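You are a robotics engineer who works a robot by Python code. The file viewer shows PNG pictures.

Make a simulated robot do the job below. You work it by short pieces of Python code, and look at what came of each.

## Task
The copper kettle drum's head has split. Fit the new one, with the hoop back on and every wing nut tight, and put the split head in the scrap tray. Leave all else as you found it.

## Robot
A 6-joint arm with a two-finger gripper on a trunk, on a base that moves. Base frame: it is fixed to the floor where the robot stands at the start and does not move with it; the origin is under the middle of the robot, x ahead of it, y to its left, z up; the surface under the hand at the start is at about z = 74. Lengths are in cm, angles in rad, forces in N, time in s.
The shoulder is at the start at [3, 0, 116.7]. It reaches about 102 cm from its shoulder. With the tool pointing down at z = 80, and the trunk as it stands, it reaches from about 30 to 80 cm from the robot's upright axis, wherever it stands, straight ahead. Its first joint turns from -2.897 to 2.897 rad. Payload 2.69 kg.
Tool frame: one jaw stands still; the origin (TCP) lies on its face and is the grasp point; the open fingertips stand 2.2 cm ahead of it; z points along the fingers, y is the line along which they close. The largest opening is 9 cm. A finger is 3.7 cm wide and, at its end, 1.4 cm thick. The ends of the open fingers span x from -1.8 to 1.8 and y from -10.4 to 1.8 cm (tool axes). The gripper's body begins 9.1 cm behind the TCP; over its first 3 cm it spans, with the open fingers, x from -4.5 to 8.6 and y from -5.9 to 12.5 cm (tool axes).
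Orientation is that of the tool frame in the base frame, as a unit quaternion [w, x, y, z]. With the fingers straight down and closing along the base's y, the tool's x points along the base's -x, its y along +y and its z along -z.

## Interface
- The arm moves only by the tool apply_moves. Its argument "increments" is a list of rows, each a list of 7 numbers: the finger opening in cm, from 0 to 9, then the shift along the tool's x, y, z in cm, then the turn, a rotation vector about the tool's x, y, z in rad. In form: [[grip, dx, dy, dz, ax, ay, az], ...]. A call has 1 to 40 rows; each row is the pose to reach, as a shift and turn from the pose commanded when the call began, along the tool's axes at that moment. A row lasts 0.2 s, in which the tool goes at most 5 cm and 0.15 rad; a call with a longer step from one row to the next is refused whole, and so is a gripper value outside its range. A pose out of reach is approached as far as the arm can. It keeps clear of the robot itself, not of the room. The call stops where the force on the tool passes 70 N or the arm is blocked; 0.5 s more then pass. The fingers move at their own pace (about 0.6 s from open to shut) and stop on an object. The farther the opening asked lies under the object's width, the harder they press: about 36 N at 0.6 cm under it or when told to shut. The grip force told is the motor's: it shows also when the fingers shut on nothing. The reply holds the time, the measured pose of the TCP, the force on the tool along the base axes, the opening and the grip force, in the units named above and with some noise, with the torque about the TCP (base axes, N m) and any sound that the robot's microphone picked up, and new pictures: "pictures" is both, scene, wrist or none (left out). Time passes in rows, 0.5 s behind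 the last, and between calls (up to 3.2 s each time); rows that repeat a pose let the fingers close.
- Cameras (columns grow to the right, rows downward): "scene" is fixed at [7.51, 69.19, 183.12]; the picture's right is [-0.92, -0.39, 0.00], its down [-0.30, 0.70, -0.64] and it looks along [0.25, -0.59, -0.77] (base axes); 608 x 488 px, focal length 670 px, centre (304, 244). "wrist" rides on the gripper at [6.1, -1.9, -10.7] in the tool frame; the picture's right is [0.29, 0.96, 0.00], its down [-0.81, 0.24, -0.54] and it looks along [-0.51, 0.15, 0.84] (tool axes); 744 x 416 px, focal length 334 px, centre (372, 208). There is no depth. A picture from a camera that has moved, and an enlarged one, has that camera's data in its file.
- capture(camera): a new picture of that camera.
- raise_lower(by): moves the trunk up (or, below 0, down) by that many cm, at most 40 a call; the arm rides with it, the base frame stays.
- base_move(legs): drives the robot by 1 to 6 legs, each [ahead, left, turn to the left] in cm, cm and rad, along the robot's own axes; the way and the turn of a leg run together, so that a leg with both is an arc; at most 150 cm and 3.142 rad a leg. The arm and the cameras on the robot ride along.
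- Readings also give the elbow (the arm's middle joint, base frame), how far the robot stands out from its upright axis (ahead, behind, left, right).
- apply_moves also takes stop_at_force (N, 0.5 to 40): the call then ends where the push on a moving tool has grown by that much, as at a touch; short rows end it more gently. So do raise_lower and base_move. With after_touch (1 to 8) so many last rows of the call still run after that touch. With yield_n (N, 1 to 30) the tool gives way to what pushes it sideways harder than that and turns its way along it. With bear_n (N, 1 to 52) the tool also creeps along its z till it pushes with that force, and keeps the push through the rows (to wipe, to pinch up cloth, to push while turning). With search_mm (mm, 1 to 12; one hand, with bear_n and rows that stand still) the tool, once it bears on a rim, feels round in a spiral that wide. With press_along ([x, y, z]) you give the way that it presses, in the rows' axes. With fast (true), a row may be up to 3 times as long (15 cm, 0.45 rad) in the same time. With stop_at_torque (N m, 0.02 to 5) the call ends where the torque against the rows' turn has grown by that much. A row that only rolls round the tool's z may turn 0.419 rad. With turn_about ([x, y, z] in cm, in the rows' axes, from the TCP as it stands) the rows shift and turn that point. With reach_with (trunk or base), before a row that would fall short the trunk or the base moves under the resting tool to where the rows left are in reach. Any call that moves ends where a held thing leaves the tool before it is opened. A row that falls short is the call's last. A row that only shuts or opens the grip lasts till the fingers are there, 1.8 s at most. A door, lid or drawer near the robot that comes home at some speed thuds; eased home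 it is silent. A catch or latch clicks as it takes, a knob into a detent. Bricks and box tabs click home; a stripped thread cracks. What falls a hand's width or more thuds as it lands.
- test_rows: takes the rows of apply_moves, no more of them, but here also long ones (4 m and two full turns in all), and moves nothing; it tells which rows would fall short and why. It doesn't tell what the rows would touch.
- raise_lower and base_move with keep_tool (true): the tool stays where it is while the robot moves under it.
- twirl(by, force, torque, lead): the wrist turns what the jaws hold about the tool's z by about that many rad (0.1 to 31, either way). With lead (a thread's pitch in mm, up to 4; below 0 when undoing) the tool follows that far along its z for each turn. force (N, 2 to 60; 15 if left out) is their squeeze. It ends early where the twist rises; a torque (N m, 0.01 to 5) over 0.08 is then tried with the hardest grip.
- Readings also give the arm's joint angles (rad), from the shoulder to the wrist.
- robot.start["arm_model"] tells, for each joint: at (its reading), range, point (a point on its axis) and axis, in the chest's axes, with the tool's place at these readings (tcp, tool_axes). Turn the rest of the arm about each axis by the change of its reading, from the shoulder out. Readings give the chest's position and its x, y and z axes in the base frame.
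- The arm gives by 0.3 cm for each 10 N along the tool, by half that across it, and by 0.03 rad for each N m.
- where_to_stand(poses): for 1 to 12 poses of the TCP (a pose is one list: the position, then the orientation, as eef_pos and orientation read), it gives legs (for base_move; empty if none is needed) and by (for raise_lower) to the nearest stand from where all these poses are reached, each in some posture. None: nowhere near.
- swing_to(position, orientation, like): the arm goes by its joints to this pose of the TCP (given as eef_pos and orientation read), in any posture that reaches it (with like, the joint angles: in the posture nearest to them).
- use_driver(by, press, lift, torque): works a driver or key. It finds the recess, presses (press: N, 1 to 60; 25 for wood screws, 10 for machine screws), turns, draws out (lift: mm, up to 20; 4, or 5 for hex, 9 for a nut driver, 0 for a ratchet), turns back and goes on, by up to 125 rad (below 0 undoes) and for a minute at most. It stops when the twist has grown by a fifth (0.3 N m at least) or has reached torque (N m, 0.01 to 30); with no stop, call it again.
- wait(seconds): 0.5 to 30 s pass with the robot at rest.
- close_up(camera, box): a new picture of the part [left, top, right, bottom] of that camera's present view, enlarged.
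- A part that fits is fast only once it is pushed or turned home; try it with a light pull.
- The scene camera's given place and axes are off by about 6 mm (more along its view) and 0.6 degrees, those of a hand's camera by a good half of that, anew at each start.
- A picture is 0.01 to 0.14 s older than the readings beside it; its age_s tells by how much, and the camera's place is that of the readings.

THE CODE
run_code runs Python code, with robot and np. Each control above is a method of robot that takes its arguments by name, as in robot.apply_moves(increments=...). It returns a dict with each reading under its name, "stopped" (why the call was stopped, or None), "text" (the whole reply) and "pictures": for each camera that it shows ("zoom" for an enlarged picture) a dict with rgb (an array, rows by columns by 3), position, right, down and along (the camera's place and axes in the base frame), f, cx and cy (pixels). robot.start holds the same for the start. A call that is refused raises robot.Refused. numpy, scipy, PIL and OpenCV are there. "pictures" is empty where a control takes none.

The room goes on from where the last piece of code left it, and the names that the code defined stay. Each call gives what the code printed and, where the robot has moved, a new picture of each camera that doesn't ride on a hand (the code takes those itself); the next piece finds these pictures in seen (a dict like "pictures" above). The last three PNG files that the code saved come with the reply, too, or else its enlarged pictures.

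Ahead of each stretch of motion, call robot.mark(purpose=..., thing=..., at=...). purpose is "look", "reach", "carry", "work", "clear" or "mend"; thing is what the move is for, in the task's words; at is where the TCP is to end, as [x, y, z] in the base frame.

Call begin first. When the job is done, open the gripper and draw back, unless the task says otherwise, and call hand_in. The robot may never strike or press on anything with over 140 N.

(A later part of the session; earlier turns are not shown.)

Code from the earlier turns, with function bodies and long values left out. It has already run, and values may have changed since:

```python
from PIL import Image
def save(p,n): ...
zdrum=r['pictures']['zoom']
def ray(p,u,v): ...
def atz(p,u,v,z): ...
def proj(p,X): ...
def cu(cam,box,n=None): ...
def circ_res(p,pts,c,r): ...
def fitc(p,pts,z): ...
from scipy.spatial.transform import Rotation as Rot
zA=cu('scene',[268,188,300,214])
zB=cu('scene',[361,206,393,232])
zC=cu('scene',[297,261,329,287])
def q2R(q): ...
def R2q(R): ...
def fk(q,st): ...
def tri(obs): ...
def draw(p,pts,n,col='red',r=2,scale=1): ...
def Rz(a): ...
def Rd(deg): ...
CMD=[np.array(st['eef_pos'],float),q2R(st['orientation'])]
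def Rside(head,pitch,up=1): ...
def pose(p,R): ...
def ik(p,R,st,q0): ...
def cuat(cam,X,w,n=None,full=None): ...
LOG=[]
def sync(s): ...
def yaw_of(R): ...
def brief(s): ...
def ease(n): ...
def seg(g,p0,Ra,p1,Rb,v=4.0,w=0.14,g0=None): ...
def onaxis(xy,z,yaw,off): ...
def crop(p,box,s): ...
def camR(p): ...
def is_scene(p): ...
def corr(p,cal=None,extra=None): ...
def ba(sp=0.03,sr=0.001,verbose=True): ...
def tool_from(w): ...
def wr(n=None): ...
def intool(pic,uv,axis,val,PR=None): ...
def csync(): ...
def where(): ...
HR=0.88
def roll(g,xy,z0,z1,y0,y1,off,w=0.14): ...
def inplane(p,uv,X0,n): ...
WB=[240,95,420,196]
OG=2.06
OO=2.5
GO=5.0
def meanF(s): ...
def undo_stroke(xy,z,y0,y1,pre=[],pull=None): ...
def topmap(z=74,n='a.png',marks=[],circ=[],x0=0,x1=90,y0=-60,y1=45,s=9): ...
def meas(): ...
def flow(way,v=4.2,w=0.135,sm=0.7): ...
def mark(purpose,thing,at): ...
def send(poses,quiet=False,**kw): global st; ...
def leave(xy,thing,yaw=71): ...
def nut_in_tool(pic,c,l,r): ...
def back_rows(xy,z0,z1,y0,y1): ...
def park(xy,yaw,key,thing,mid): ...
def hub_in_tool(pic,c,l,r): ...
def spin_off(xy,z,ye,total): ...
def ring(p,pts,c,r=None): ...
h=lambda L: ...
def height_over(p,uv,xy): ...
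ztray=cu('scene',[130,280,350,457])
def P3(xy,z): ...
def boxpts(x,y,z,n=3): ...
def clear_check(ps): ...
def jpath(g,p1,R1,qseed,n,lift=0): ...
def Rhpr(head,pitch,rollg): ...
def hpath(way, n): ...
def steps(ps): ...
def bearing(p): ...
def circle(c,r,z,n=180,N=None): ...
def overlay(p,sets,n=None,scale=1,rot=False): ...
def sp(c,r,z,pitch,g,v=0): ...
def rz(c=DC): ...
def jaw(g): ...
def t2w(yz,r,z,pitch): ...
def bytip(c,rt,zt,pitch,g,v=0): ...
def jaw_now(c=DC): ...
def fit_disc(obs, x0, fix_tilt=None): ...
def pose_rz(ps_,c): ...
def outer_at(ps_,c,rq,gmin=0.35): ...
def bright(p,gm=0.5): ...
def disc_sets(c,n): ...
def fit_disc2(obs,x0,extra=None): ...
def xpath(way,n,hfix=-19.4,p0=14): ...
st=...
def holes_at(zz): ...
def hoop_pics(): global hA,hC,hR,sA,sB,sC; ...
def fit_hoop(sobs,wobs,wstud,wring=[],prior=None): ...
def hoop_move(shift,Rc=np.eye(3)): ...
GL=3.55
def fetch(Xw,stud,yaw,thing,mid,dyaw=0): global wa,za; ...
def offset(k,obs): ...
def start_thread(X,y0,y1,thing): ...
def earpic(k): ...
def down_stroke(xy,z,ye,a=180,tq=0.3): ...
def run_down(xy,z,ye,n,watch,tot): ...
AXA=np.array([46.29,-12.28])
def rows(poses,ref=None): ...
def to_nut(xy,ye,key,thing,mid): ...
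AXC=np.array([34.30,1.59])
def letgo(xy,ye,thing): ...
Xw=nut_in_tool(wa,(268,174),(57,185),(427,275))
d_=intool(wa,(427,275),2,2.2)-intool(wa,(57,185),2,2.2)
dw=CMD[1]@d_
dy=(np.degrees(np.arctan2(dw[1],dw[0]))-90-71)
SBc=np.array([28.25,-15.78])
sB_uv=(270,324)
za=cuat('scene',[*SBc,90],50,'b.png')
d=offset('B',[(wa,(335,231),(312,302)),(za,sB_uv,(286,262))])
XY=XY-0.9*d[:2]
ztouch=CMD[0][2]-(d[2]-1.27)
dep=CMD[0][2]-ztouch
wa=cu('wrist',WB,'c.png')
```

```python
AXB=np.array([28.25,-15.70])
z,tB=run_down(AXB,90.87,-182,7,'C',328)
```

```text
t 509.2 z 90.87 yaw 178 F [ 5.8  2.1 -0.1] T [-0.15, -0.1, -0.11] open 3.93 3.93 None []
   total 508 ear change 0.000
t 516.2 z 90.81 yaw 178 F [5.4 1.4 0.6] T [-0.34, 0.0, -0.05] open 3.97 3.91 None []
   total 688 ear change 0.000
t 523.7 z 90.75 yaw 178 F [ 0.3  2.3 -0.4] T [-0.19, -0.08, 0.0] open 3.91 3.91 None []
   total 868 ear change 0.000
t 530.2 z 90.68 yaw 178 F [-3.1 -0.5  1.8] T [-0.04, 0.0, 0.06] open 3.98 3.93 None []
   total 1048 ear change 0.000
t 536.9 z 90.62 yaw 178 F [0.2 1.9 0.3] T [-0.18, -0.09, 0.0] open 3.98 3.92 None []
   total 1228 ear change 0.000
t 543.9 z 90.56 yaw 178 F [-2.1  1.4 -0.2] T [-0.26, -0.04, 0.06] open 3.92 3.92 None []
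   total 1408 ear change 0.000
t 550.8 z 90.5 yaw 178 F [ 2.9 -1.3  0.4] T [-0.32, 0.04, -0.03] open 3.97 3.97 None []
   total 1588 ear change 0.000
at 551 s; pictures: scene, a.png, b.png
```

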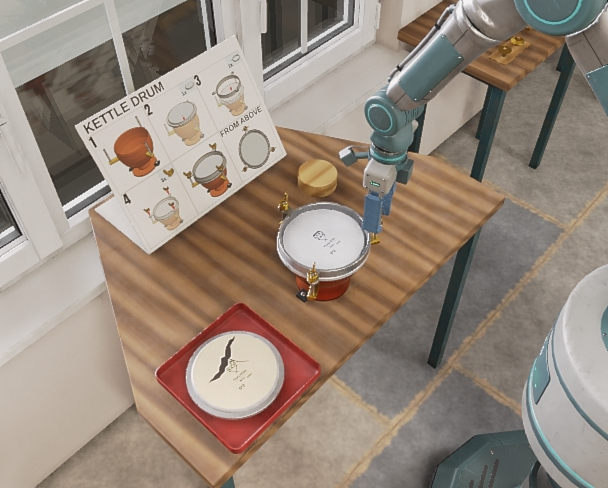

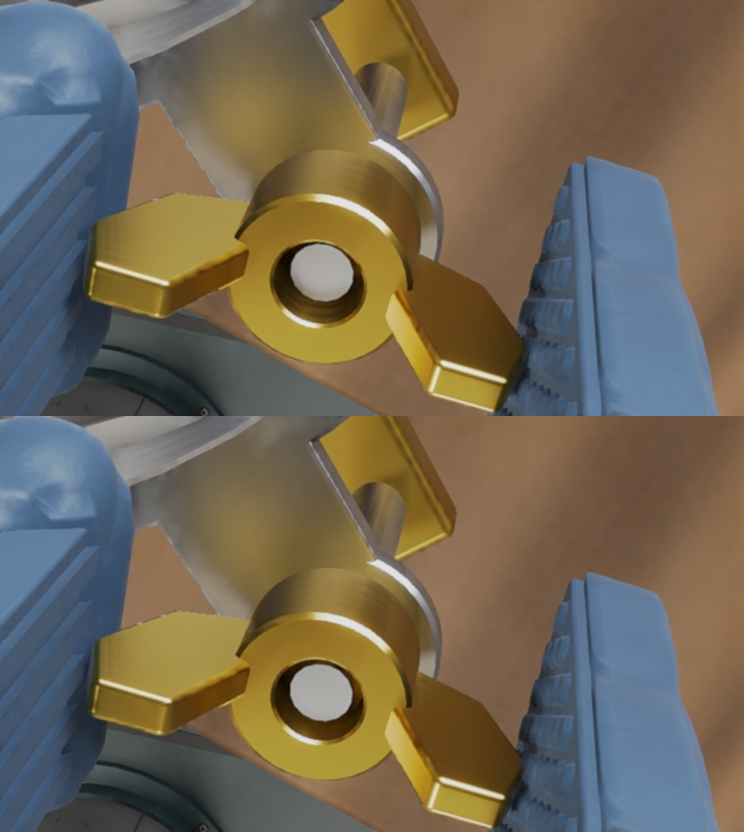

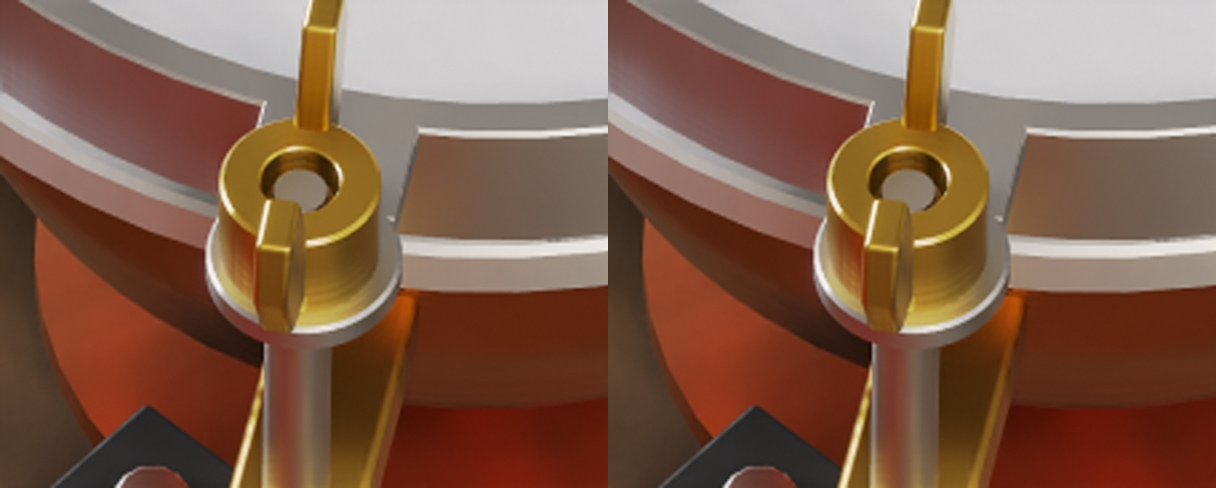

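```python
zf=90.36
def tighten(xy,y0,y1,thing,tq=0.5,w=0.09):
    mark('work',thing,onaxis(xy,zf,y1,HR)[0])
    send(roll(0,xy,zf,zf,y0,y1,HR,w=w),stop_at_torque=tq)
ps=[(GO,CMD[0].copy(),CMD[1].copy()),(GO,*onaxis(AXB,90.5,-182,OO))]+roll(GO,AXB,90.5,90.45,-182,-92,OO,w=0.36)+[(2.6,*onaxis(AXB,zf,-92,1.4)),(2.6,*onaxis(AXB,zf,-92,HR)),(0,*onaxis(AXB,zf,-92,HR))]
send(ps,fast=True); i1=cu('wrist',WB)['rgb']
tighten(AXB,-92,-183,'near wing nut')
WF=[250,110,430,211]
Image.fromarray(np.vstack([i1,cu('wrist',WF)['rgb']])).save('a.png'); print(st['text'])
```

```text
t 553.5 p [29.12, -15.83, 90.56] yaw -91.9 z [ 0.006 -0.003 -1.   ] F [-1.5, 1.5, 2.9] T [-0.05, -0.36, -0.08] open 0.98 35.5 q7 1.302 stop None
    ["joints allow a turn about the tool's z of: [1.571, -4.189]"]
    CMD [ 29.13 -15.73  90.36] meas-CMD [-0.05 -0.08  0.19] [-0.0034 -0.0055  0.0006]
t 558.2 p [28.3, -16.54, 90.69] yaw -175.9 z [ 0.005 -0.018 -1.   ] F [1.0, 1.7, 1.2] T [-0.33, 0.06, 0.2] open 0.98 35.8 q7 2.777 stop stopped in row 18: the torque grew by the amount asked; the commanded pose is now the measured one
    ["joints allow a turn about the tool's z of: [0.175, -5.76]", 'stopped in row 18: the torque grew by the amount asked; the commanded pose is now the measured one']
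    CMD [ 28.36 -16.56  90.63] meas-CMD [0. 0. 0.] [0. 0. 0.]
time: 558.2
eef_pos: [28.3, -16.54, 90.69]
orientation: [0.009, 0.999, 0.036, 0.002]
contact_force: [1.0, 1.7, 1.2]
wrist_torque: [-0.33, 0.06, 0.2]
opening: 0.98
finger_force: 35.8
joint angles: [0.312, 0.702, 0.0, 1.922, -0.031, 0.508, 2.777]
elbow: [6.95, -9.11, 145.01]
joints allow a turn about the tool's z of: [0.175, -5.76]
trunk travel left (down, up): [-23.6, 30.4]
robot x, y, heading: [-24.19, -0.08, -0.005]
stands out: [60.7, 27.0, 27.0, 28.9]
chest position: [-23.36, 0.14, 116.62]
chest axes: [[1.0, -0.0057, -0.0031], [0.0057, 1.0, 0.0005], [0.0031, -0.0006, 1.0]]
stopped in row 18: the torque grew by the amount asked; the commanded pose is now the measured one
at 558 s; pictures: scene, a.png
```

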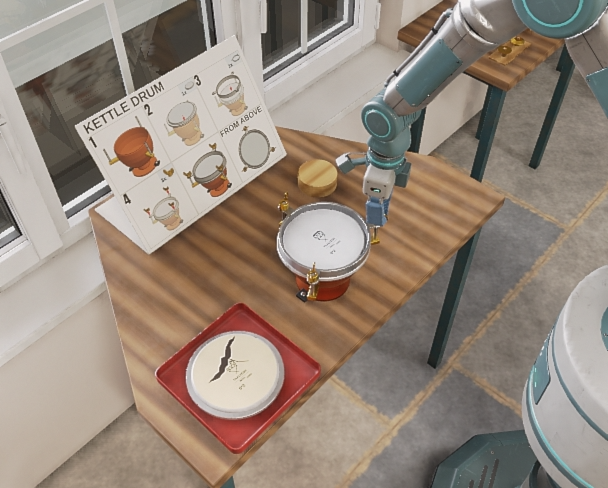

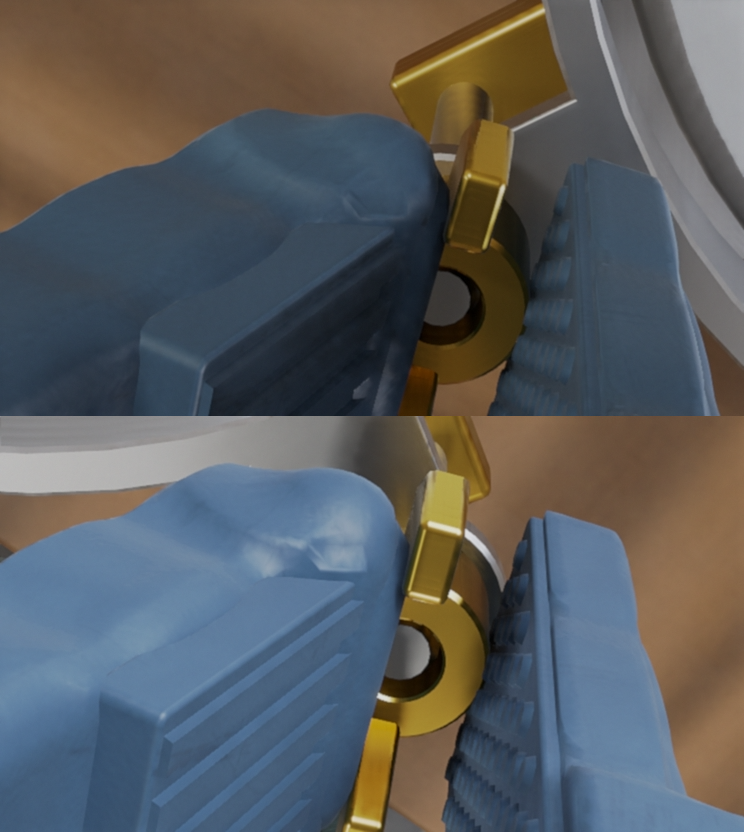

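```python
def resync_roll(xy):
    # after a torque stop the aim is the measured pose
    return yaw_of(CMD[1])
send([(0,*onaxis(AXB,90.45,y,HR)) for y in (-178,-181,-184,-186,-186,-186)])
wq=cu('wrist',WF,'a.png'); zB2=cu('scene',[361,206,393,232]); Image.fromarray(np.hstack([zB['rgb'],zB2['rgb']])).save('b.png')
```

```text
t 559.5 p [28.26, -16.5, 90.61] yaw 175.0 z [ 0.002 -0.    -1.   ] F [-1.4, 1.8, 6.1] T [-0.34, -0.17, 0.47] open 1.07 35.8 q7 2.901 stop None
    ['mean force: [-1.29, 1.97, 6.12]', "joints allow a turn about the tool's z of: [0.0, -5.934]"]
    CMD [ 28.16 -16.58  90.45] meas-CMD [0.03 0.05 0.21] [-0.0008 -0.0034  0.0159]
at 560 s; pictures: scene, a.png, b.png
```

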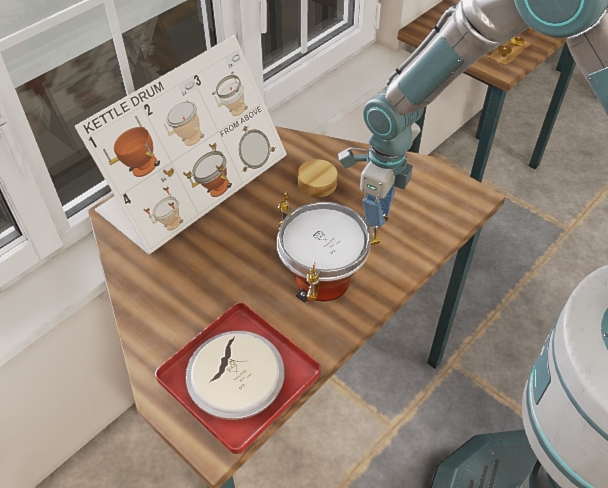

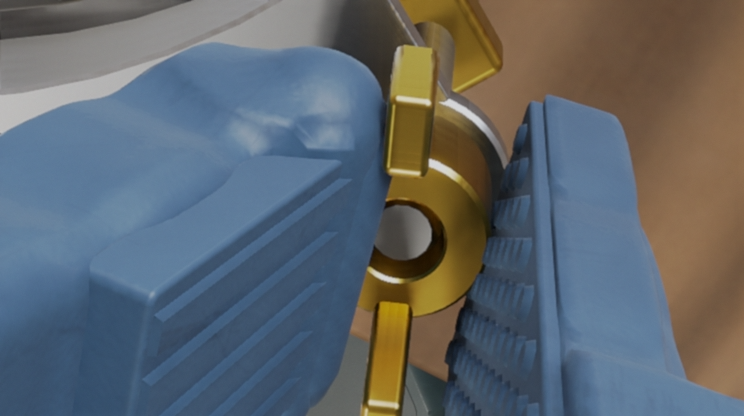

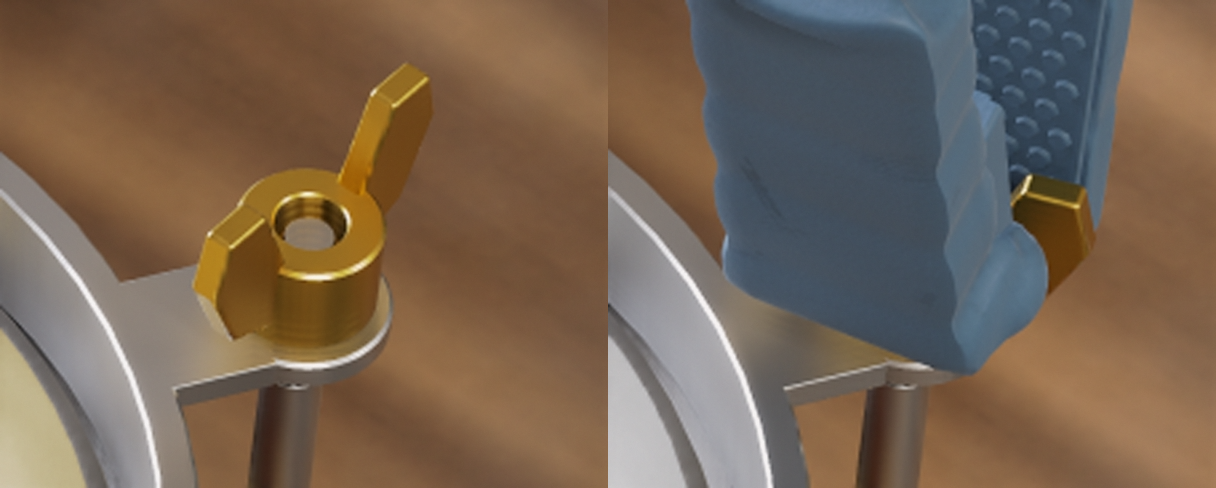

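```python
def wing_yaw(pic,a,b,zt=0.2):
    d=CMD[1]@(intool(pic,a,2,zt)-intool(pic,b,2,zt)); return np.degrees(np.arctan2(d[1],d[0]))
print(wing_yaw(wq,(409,135),(382,415)))
y0=2
ps=[(GO,CMD[0].copy(),CMD[1].copy()),(GO,*onaxis(AXB,90.55,-185,1.7)),(GO,*onaxis(AXB,90.55,-184,OO))]+roll(GO,AXB,90.55,90.5,-184,y0,OO,w=0.38)+[(2.6,*onaxis(AXB,90.45,y0,1.4)),(2.6,*onaxis(AXB,90.45,y0,HR)),(0,*onaxis(AXB,90.45,y0,HR))]
send(ps,fast=True); i1=cu('wrist',WF)['rgb']
zf=90.45
tighten(AXB,y0,y0-42,'near wing nut',tq=0.68,w=0.06)
wq=cu('wrist',WF); Image.fromarray(np.vstack([i1,wq['rgb']])).save('a.png')
```

```text
3.2371757724706485
t 563.9 p [28.18, -14.77, 90.37] yaw 1.8 z [ 0.002  0.012 -1.   ] F [-0.7, -2.7, 0.4] T [-0.02, 0.0, -0.03] open 1.57 35.6 q7 -0.356 stop None
    ["joints allow a turn about the tool's z of: [3.316, -2.618]"]
    CMD [ 28.22 -14.82  90.45] meas-CMD [-0.06  0.06 -0.08] [ 0.0131 -0.0022 -0.0028]
t 567.1 p [28.67, -15.1, 90.67] yaw -20.5 z [ 0.004  0.024 -1.   ] F [-1.7, -2.7, 1.8] T [0.34, -0.09, 0.38] open 1.2 35.9 q7 0.012 stop stopped in row 10: the torque grew by the amount asked; the commanded pose is now the measured one
    ["joints allow a turn about the tool's z of: [2.967, -2.967]", 'stopped in row 10: the torque grew by the amount asked; the commanded pose is now the measured one']
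    CMD [ 28.62 -15.03  90.66] meas-CMD [0. 0. 0.] [0. 0. 0.]
at 567 s; pictures: scene, a.png
```

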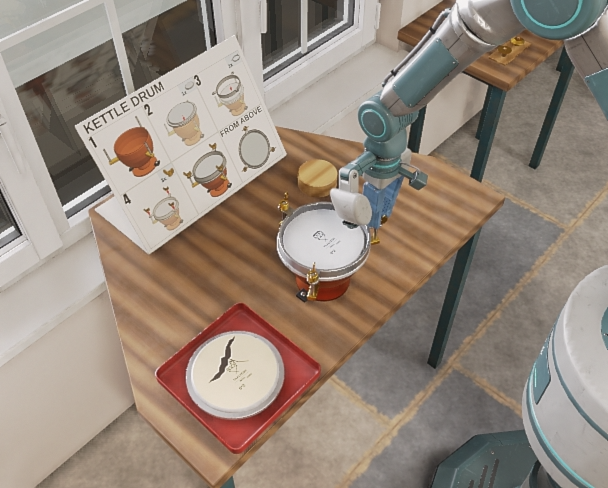

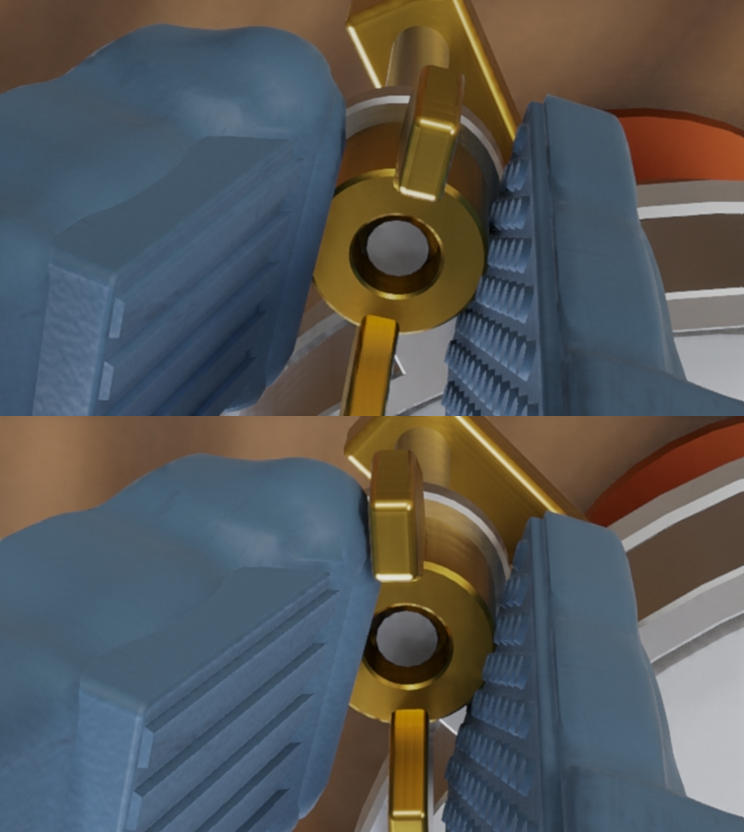

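```python
print(wing_yaw(wq,(394,127),(409,410)))
def hop(xy0,xy1,y1,prev,thing):
    y=yaw_of(CMD[1])
    mark('clear',prev,onaxis(xy0,90.7,y+8,1.4)[0])
    send([(3.0,CMD[0].copy(),CMD[1].copy()),(3.0,*onaxis(xy0,90.75,y+8,1.4))],quiet=True,fast=True)
    P,R=meas(); CMD[1]=Rot.from_matrix([R,CMD[1]]).mean(weights=[.8,.2]).as_matrix(); CMD[0]=CMD[0]+0.6*(P-CMD[0])
    mark('reach',thing,onaxis(xy1,zf,y1,HR)[0])
    ps=flow([(3.0,*onaxis(xy0,94.6,y+14,1.4)),(3.0,*onaxis(xy1,94.8,y1,1.4)),(3.0,*onaxis(xy1,92.9,y1,1.4))],w=0.25,v=3.3)
    t=robot.test_rows(increments=rows(ps))['text']; assert t.startswith('every'),t
    send(ps,fast=True)
    return cu('wrist',WB,'a.png')
wa=hop(AXB,AXA,97,'near wing nut','far wing nut')
zB2=cu('scene',[361,206,393,232]); Image.fromarray(np.hstack([zB['rgb'],zB2['rgb']])).save('b.png')
```

```text
176.4845451418921
t 570.9 p [45.2, -12.34, 92.9] yaw 97.1 z [ 0.001 -0.001 -1.   ] F [-0.1, -0.5, -0.5] T [-0.01, 0.0, 0.01] open 3.0 0.1 q7 -1.878 stop None
    ["joints allow a turn about the tool's z of: [4.887, -1.047]"]
    CMD [ 44.9  -12.45  92.9 ] meas-CMD [ 0.17  0.03 -0.03] [-0.0022 -0.0012  0.0019]
at 571 s; pictures: scene, a.png, b.png
```

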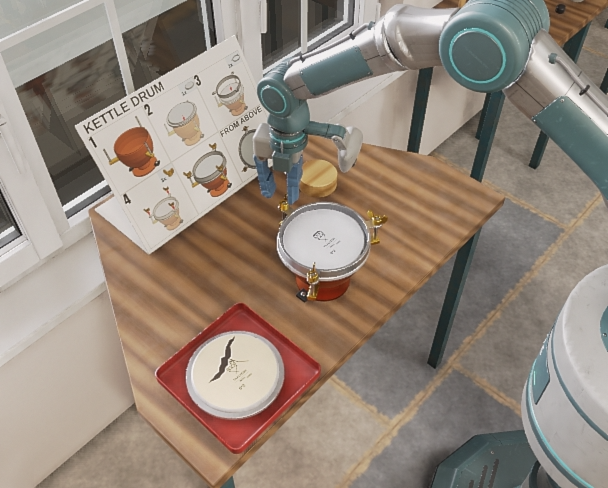

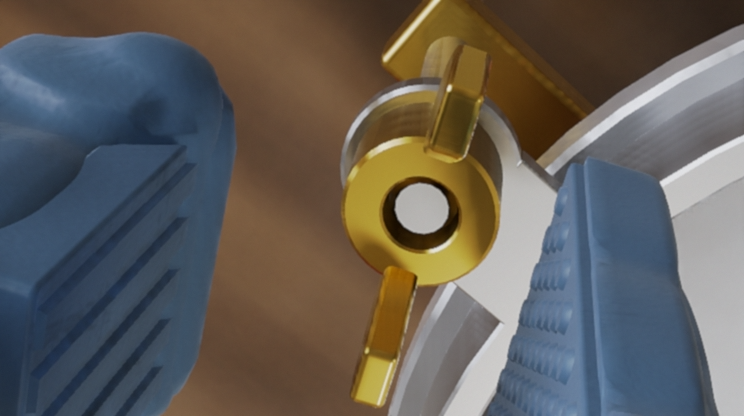

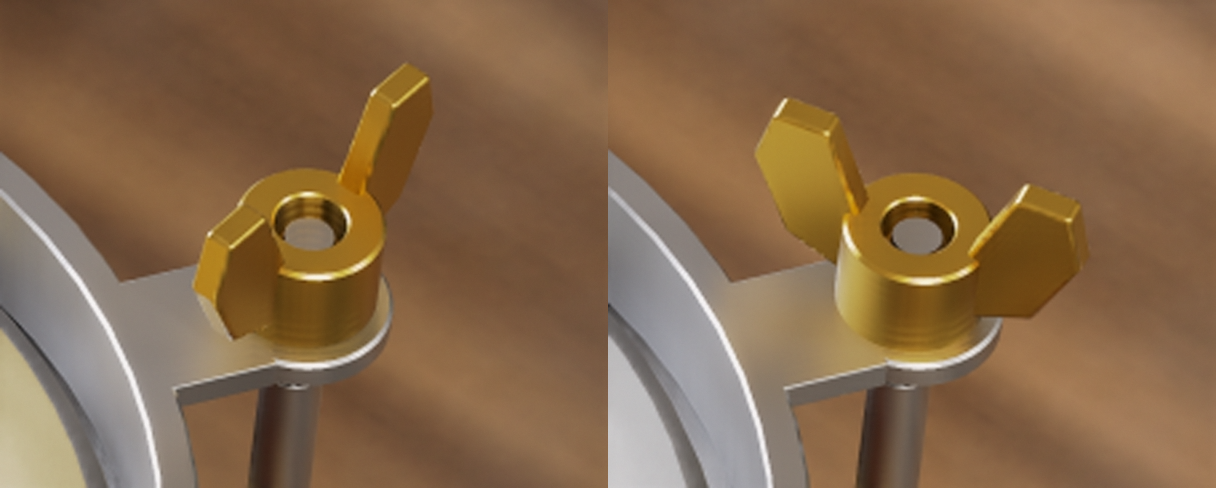

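```python
def final(X,y0,thing):
    xy=(CMD[0]+CMD[1]@X)[:2]; print(xy)
    send([(2.6,*onaxis(xy,91.7,y0,1.3)),(2.6,*onaxis(xy,90.8,y0,1.15)),(2.6,*onaxis(xy,zf,y0,HR)),(0,*onaxis(xy,zf,y0,HR))])
    i1=cu('wrist',WF)['rgb']
    mark('work',thing,onaxis(xy,zf,y0-110,HR)[0])
    ys=list(np.arange(y0-4,y0-70,-7.5))+list(np.arange(y0-69,y0-165,-3.5))
    send([(0,*onaxis(xy,zf,y,HR)) for y in ys],stop_at_torque=0.68)
    wq=cu('wrist',WF); Image.fromarray(np.vstack([i1,wq['rgb']])).save('a.png')
    return xy,wq
hub_in_tool(wa,(421,214),(341,210),(501,210))
XA,wq=final(intool(wa,(421,214),2,3.92),97,'far wing nut')
```

```text
in tool [-0.04 -1.24  3.88] CMD frame [ 46.13 -12.26  89.02] meas frame [ 46.3  -12.23  88.99]
[ 46.12370368 -12.23991226]
t 572.6 p [45.42, -12.19, 90.67] yaw 97.1 z [-0.005 -0.006 -1.   ] F [-1.1, -1.1, 4.6] T [-0.11, 0.34, -0.11] open 0.94 35.7 q7 -1.868 stop None
    ["joints allow a turn about the tool's z of: [4.887, -1.047]"]
    CMD [ 45.25 -12.35  90.45] meas-CMD [0.15 0.08 0.14] [-0.0052  0.0052  0.0014]
t 578.3 p [46.31, -11.52, 90.65] yaw 12.6 z [ 0.001  0.012 -1.   ] F [2.3, -3.1, -2.2] T [0.31, 0.09, 0.37] open 1.2 35.9 q7 -0.405 stop stopped in row 16: the torque grew by the amount asked; the commanded pose is now the measured one
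    ["joints allow a turn about the tool's z of: [3.316, -2.618]", 'stopped in row 16: the torque grew by the amount asked; the commanded pose is now the measured one']
    CMD [ 46.3  -11.49  90.62] meas-CMD [0. 0. 0.] [0. 0. 0.]
at 578 s; pictures: scene, a.png
```

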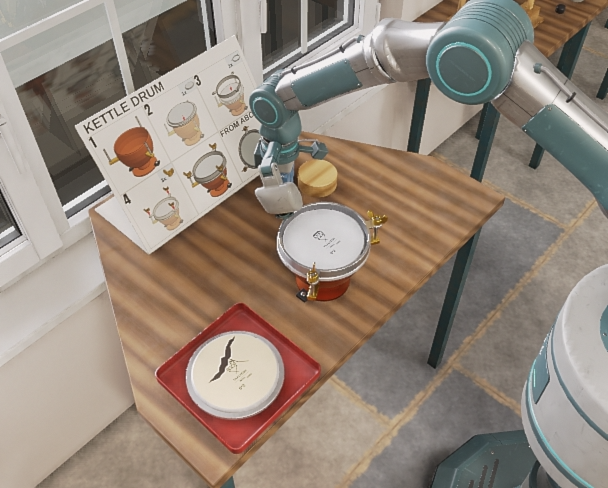

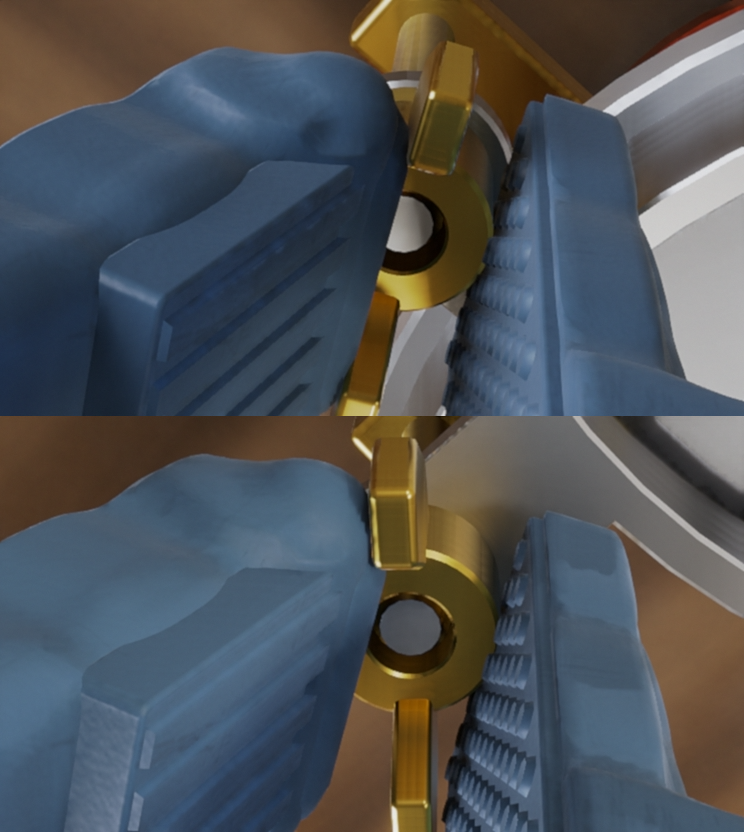

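```python
print(wing_yaw(wq,(394,116),(412,400)))
XA2=(CMD[0]+CMD[1]@np.array([0.05,-HR,0]))[:2]
send([(0,*onaxis(XA2,90.5,y,HR)) for y in (10,7,5,5)])
wq=cu('wrist',WF,'a.png')
```

```text
-149.7386704189086
t 579.1 p [46.52, -11.36, 90.7] yaw 6.0 z [-0.002 -0.002 -1.   ] F [2.6, -2.6, 2.0] T [0.23, 0.01, 0.68] open 1.25 36.1 q7 -0.269 stop None
    ["joints allow a turn about the tool's z of: [3.142, -2.793]"]
    CMD [ 46.37 -11.48  90.5 ] meas-CMD [0.1  0.11 0.18] [-0.002   0.0015  0.0161]
at 579 s; pictures: scene, a.png
```

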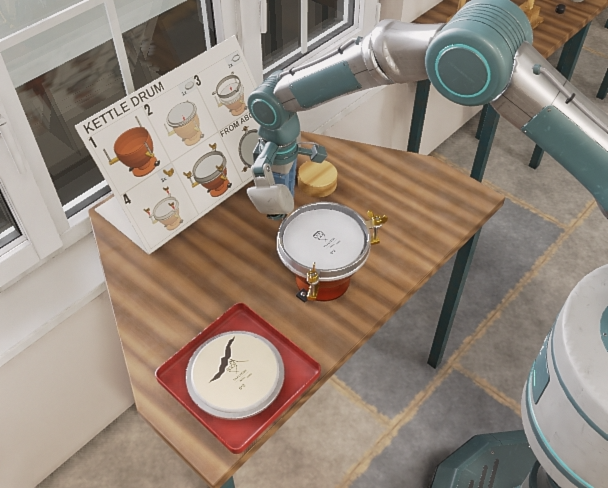

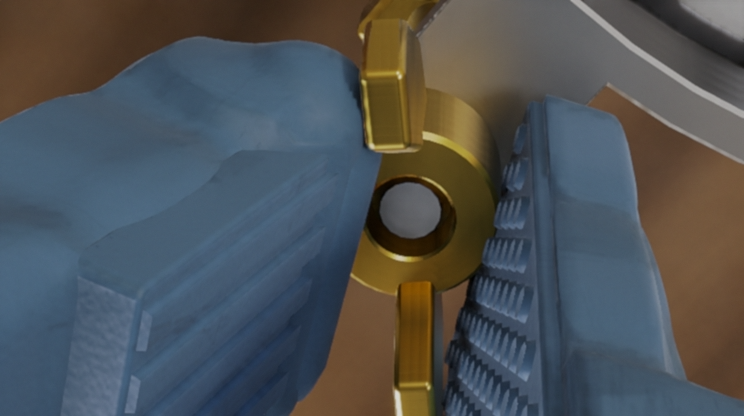

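```python
print(wing_yaw(wq,(386,114),(417,402)))
wa=hop(XA2,AXC,106,'far wing nut','left wing nut')
```

```text
-155.19353839689214
t 582.6 p [32.96, 1.33, 92.69] yaw 105.8 z [ 0.002 -0.004 -1.   ] F [-0.2, -0.2, 0.0] T [-0.01, 0.01, 0.01] open 3.06 0.1 q7 -1.812 stop None
    ["joints allow a turn about the tool's z of: [4.712, -1.222]"]
    CMD [32.95  1.2  92.9 ] meas-CMD [-0.01  0.06 -0.24] [-0.0041 -0.0022 -0.0025]
at 583 s; pictures: scene, a.png
```

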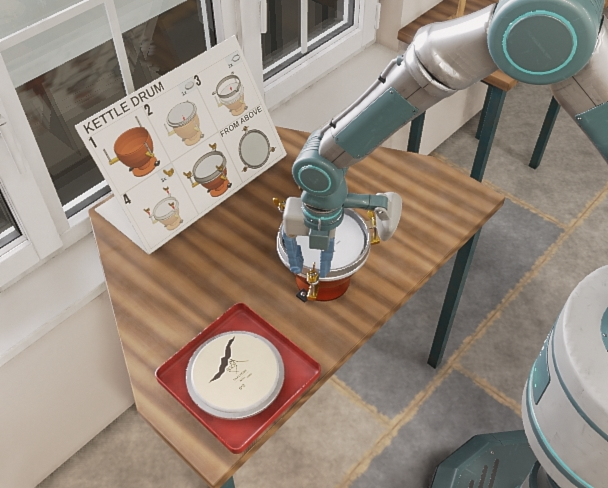

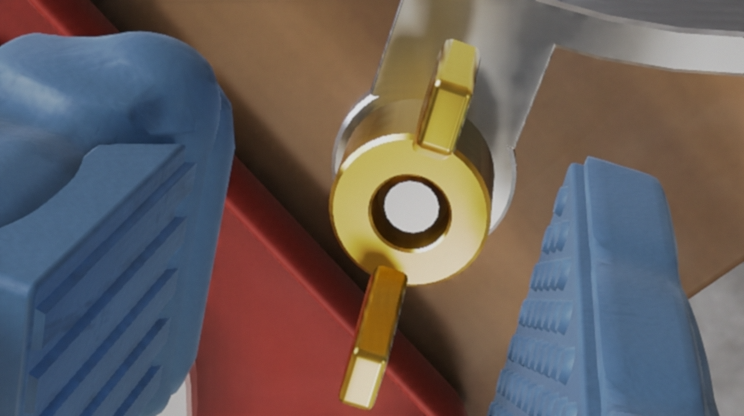

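```python
def final(X,y0,thing):
    xy=(CMD[0]+CMD[1]@X)[:2]; print(xy)
    send([(2.6,*onaxis(xy,91.7,y0,1.3)),(2.6,*onaxis(xy,90.8,y0,1.15)),(2.6,*onaxis(xy,zf,y0,HR)),(0,*onaxis(xy,zf,y0,HR))])
    i1=cu('wrist',WF)['rgb']; t0=st['wrist_torque'][2]
    mark('work',thing,onaxis(xy,zf,y0-100,HR)[0])
    ys=list(np.arange(y0-4,y0-62,-7.5))+list(np.arange(y0-62,y0-165,-3.5))
    send([(0,*onaxis(xy,zf,y,HR)) for y in ys],stop_at_torque=float(np.clip(0.7-t0,0.6,0.82)))
    wq=cu('wrist',WF); Image.fromarray(np.vstack([i1,wq['rgb']])).save('a.png')
    return xy,wq
hub_in_tool(wa,(410,212),(329,208),(491,208)); zf=90.52
XC,wq=final(intool(wa,(410,212),2,3.72),106,'left wing nut')
```

```text
in tool [ 0.01 -1.37  3.72] CMD frame [34.27  1.57 89.18] meas frame [34.27  1.61 88.95]
[34.27162812  1.56934549]
t 584.4 p [33.46, 1.51, 90.63] yaw 105.7 z [-0.004 -0.012 -1.   ] F [-1.2, -1.0, 5.6] T [-0.17, 0.26, -0.08] open 0.98 35.8 q7 -1.801 stop None
    ["joints allow a turn about the tool's z of: [4.712, -1.222]"]
    CMD [33.43  1.33 90.52] meas-CMD [0.08 0.09 0.14] [-0.0113  0.0041 -0.0041]
t 590.0 p [34.33, 2.52, 90.6] yaw 11.6 z [-0.005  0.012 -1.   ] F [0.3, -0.9, 1.1] T [0.36, 0.03, 0.38] open 1.2 35.7 q7 -0.178 stop stopped in row 20: the torque grew by the amount asked; the commanded pose is now the measured one
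    ["joints allow a turn about the tool's z of: [3.142, -2.793]", 'stopped in row 20: the torque grew by the amount asked; the commanded pose is now the measured one']
    CMD [34.34  2.42 90.63] meas-CMD [0. 0. 0.] [0. 0. 0.]
at 590 s; pictures: scene, a.png
```

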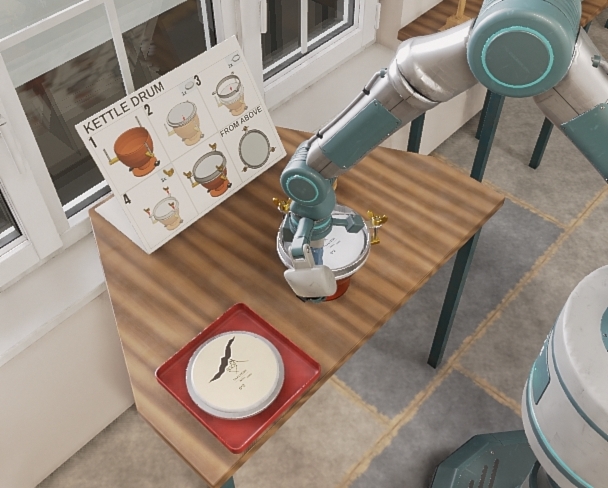

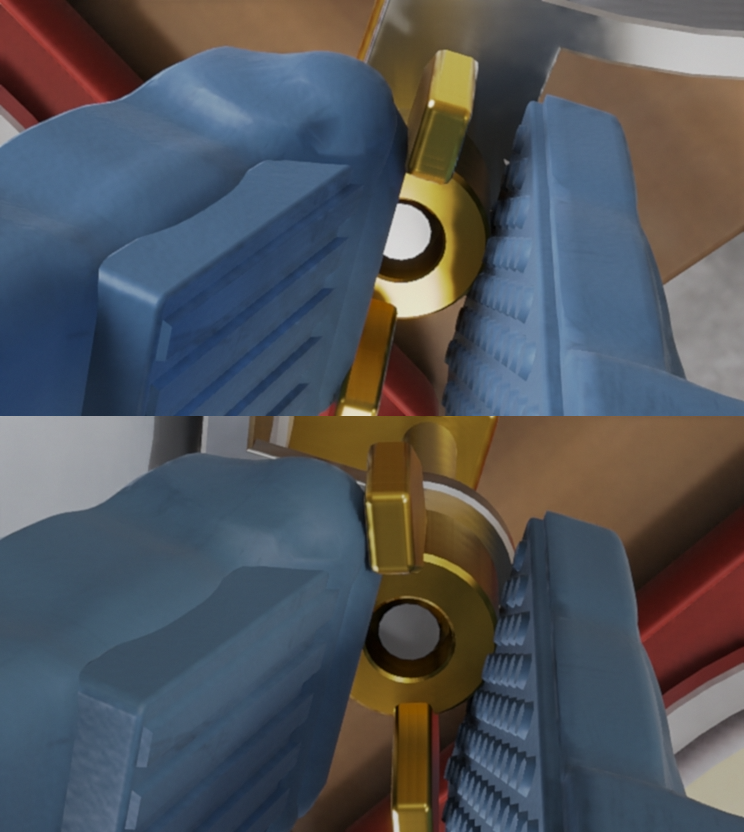

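```python
y=yaw_of(CMD[1])
mark('clear','left wing nut',[22,-2,106])
send([(3.2,CMD[0].copy(),CMD[1].copy()),(3.2,*onaxis(XC,90.8,y+8,1.45))],quiet=True,fast=True)
ps=flow([(3.2,*onaxis(XC,95,y+8,1.45)),(9.0,(22,-2,106),Rd(y+8))],v=3.5)
print(robot.test_rows(increments=rows(ps))['text']); send(ps)
zE=cu('scene',[260,185,400,315]); Image.fromarray(np.hstack([zdrum['rgb'],zE['rgb']])).save('a.png')
Image.fromarray(np.vstack([np.hstack([zA['rgb'],zB['rgb'],zC['rgb']]),np.hstack([cu('scene',b)['rgb'] for b in ([268,188,300,214],[361,206,393,232],[297,261,329,287])])])).save('b.png')
zT2=cu('scene',[130,280,350,457]); Image.fromarray(np.hstack([ztray['rgb'],zT2['rgb']])).save('c.png')
keys=set()
for s in LOG:
    for l in s['text'].split('\n'):
        if not l.startswith(('time','eef_pos','orientation','contact_force','wrist_torque','opening','finger_force','joint','elbow','trunk travel','robot x','stands out','chest','mean force','stopped')): print(s['time'],l)
print('max force',max(np.linalg.norm(s['contact_force']) for s in LOG))
```

```text
every row is in reach
t 593.4 p [22.06, -1.65, 106.26] yaw 18.6 z [ 0.006 -0.011 -1.   ] F [-0.5, -0.6, 0.0] T [0.01, 0.0, -0.02] open 8.94 0.1 q7 -0.342 stop None
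    ["joints allow a turn about the tool's z of: [3.316, -2.618]"]
    CMD [ 22.  -2. 106.] meas-CMD [-0.04  0.38  0.18] [-0.0116 -0.007  -0.0165]
max force 12.78827588066507
at 593 s; pictures: scene, a.png, b.png, c.png
```

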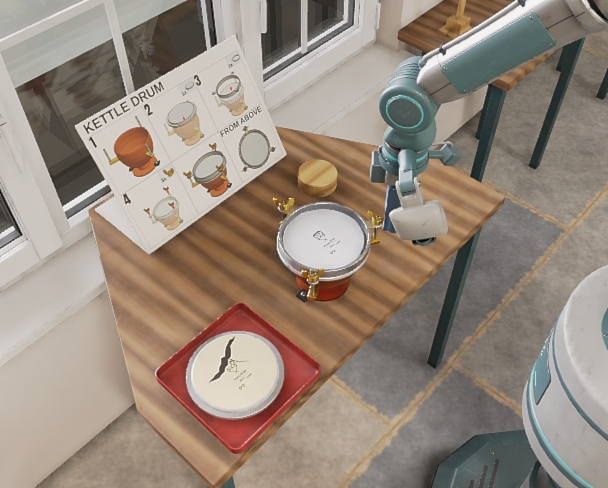

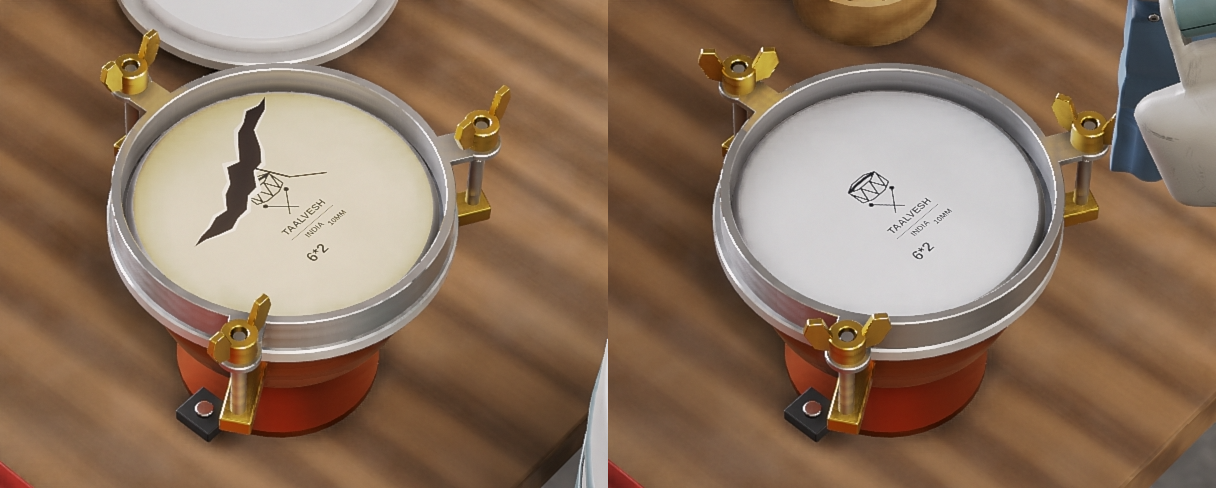

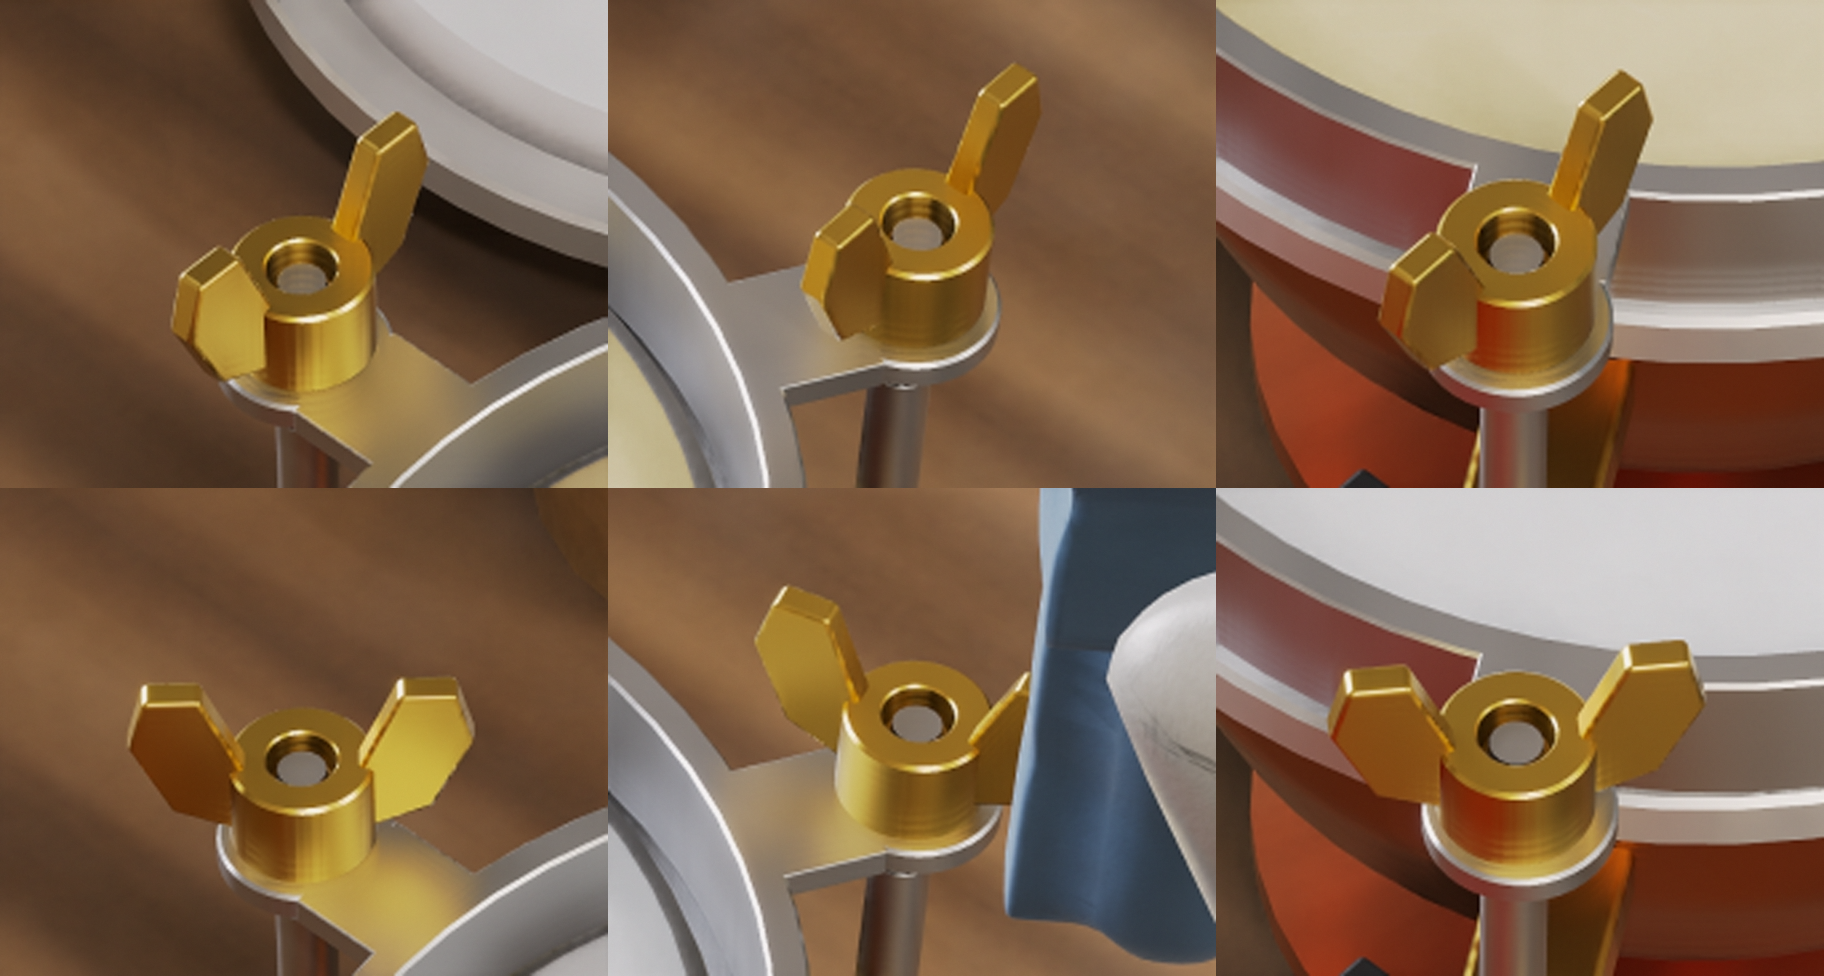

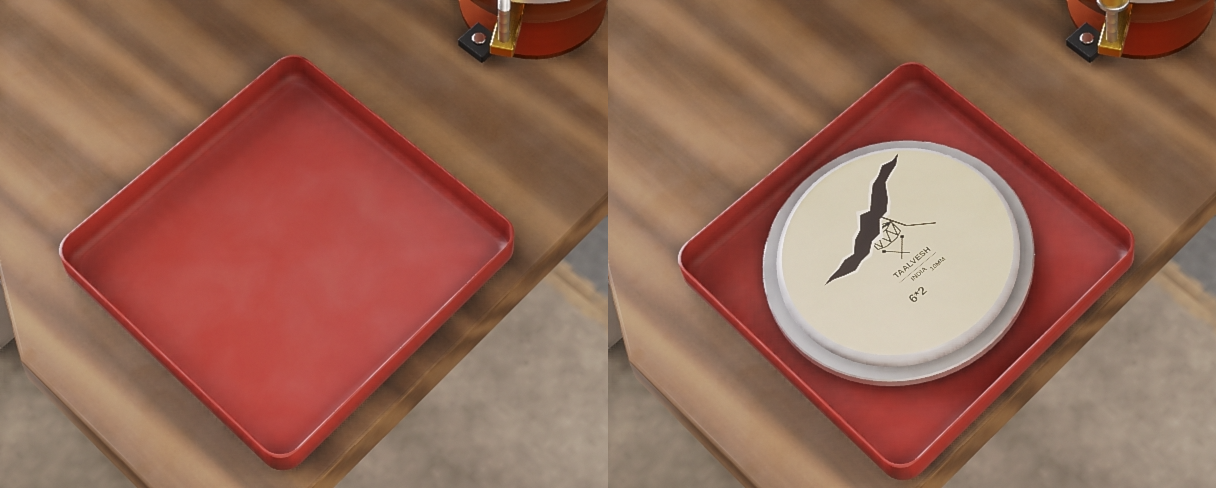

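Request:
hand_in()

```text
Handed in.
```

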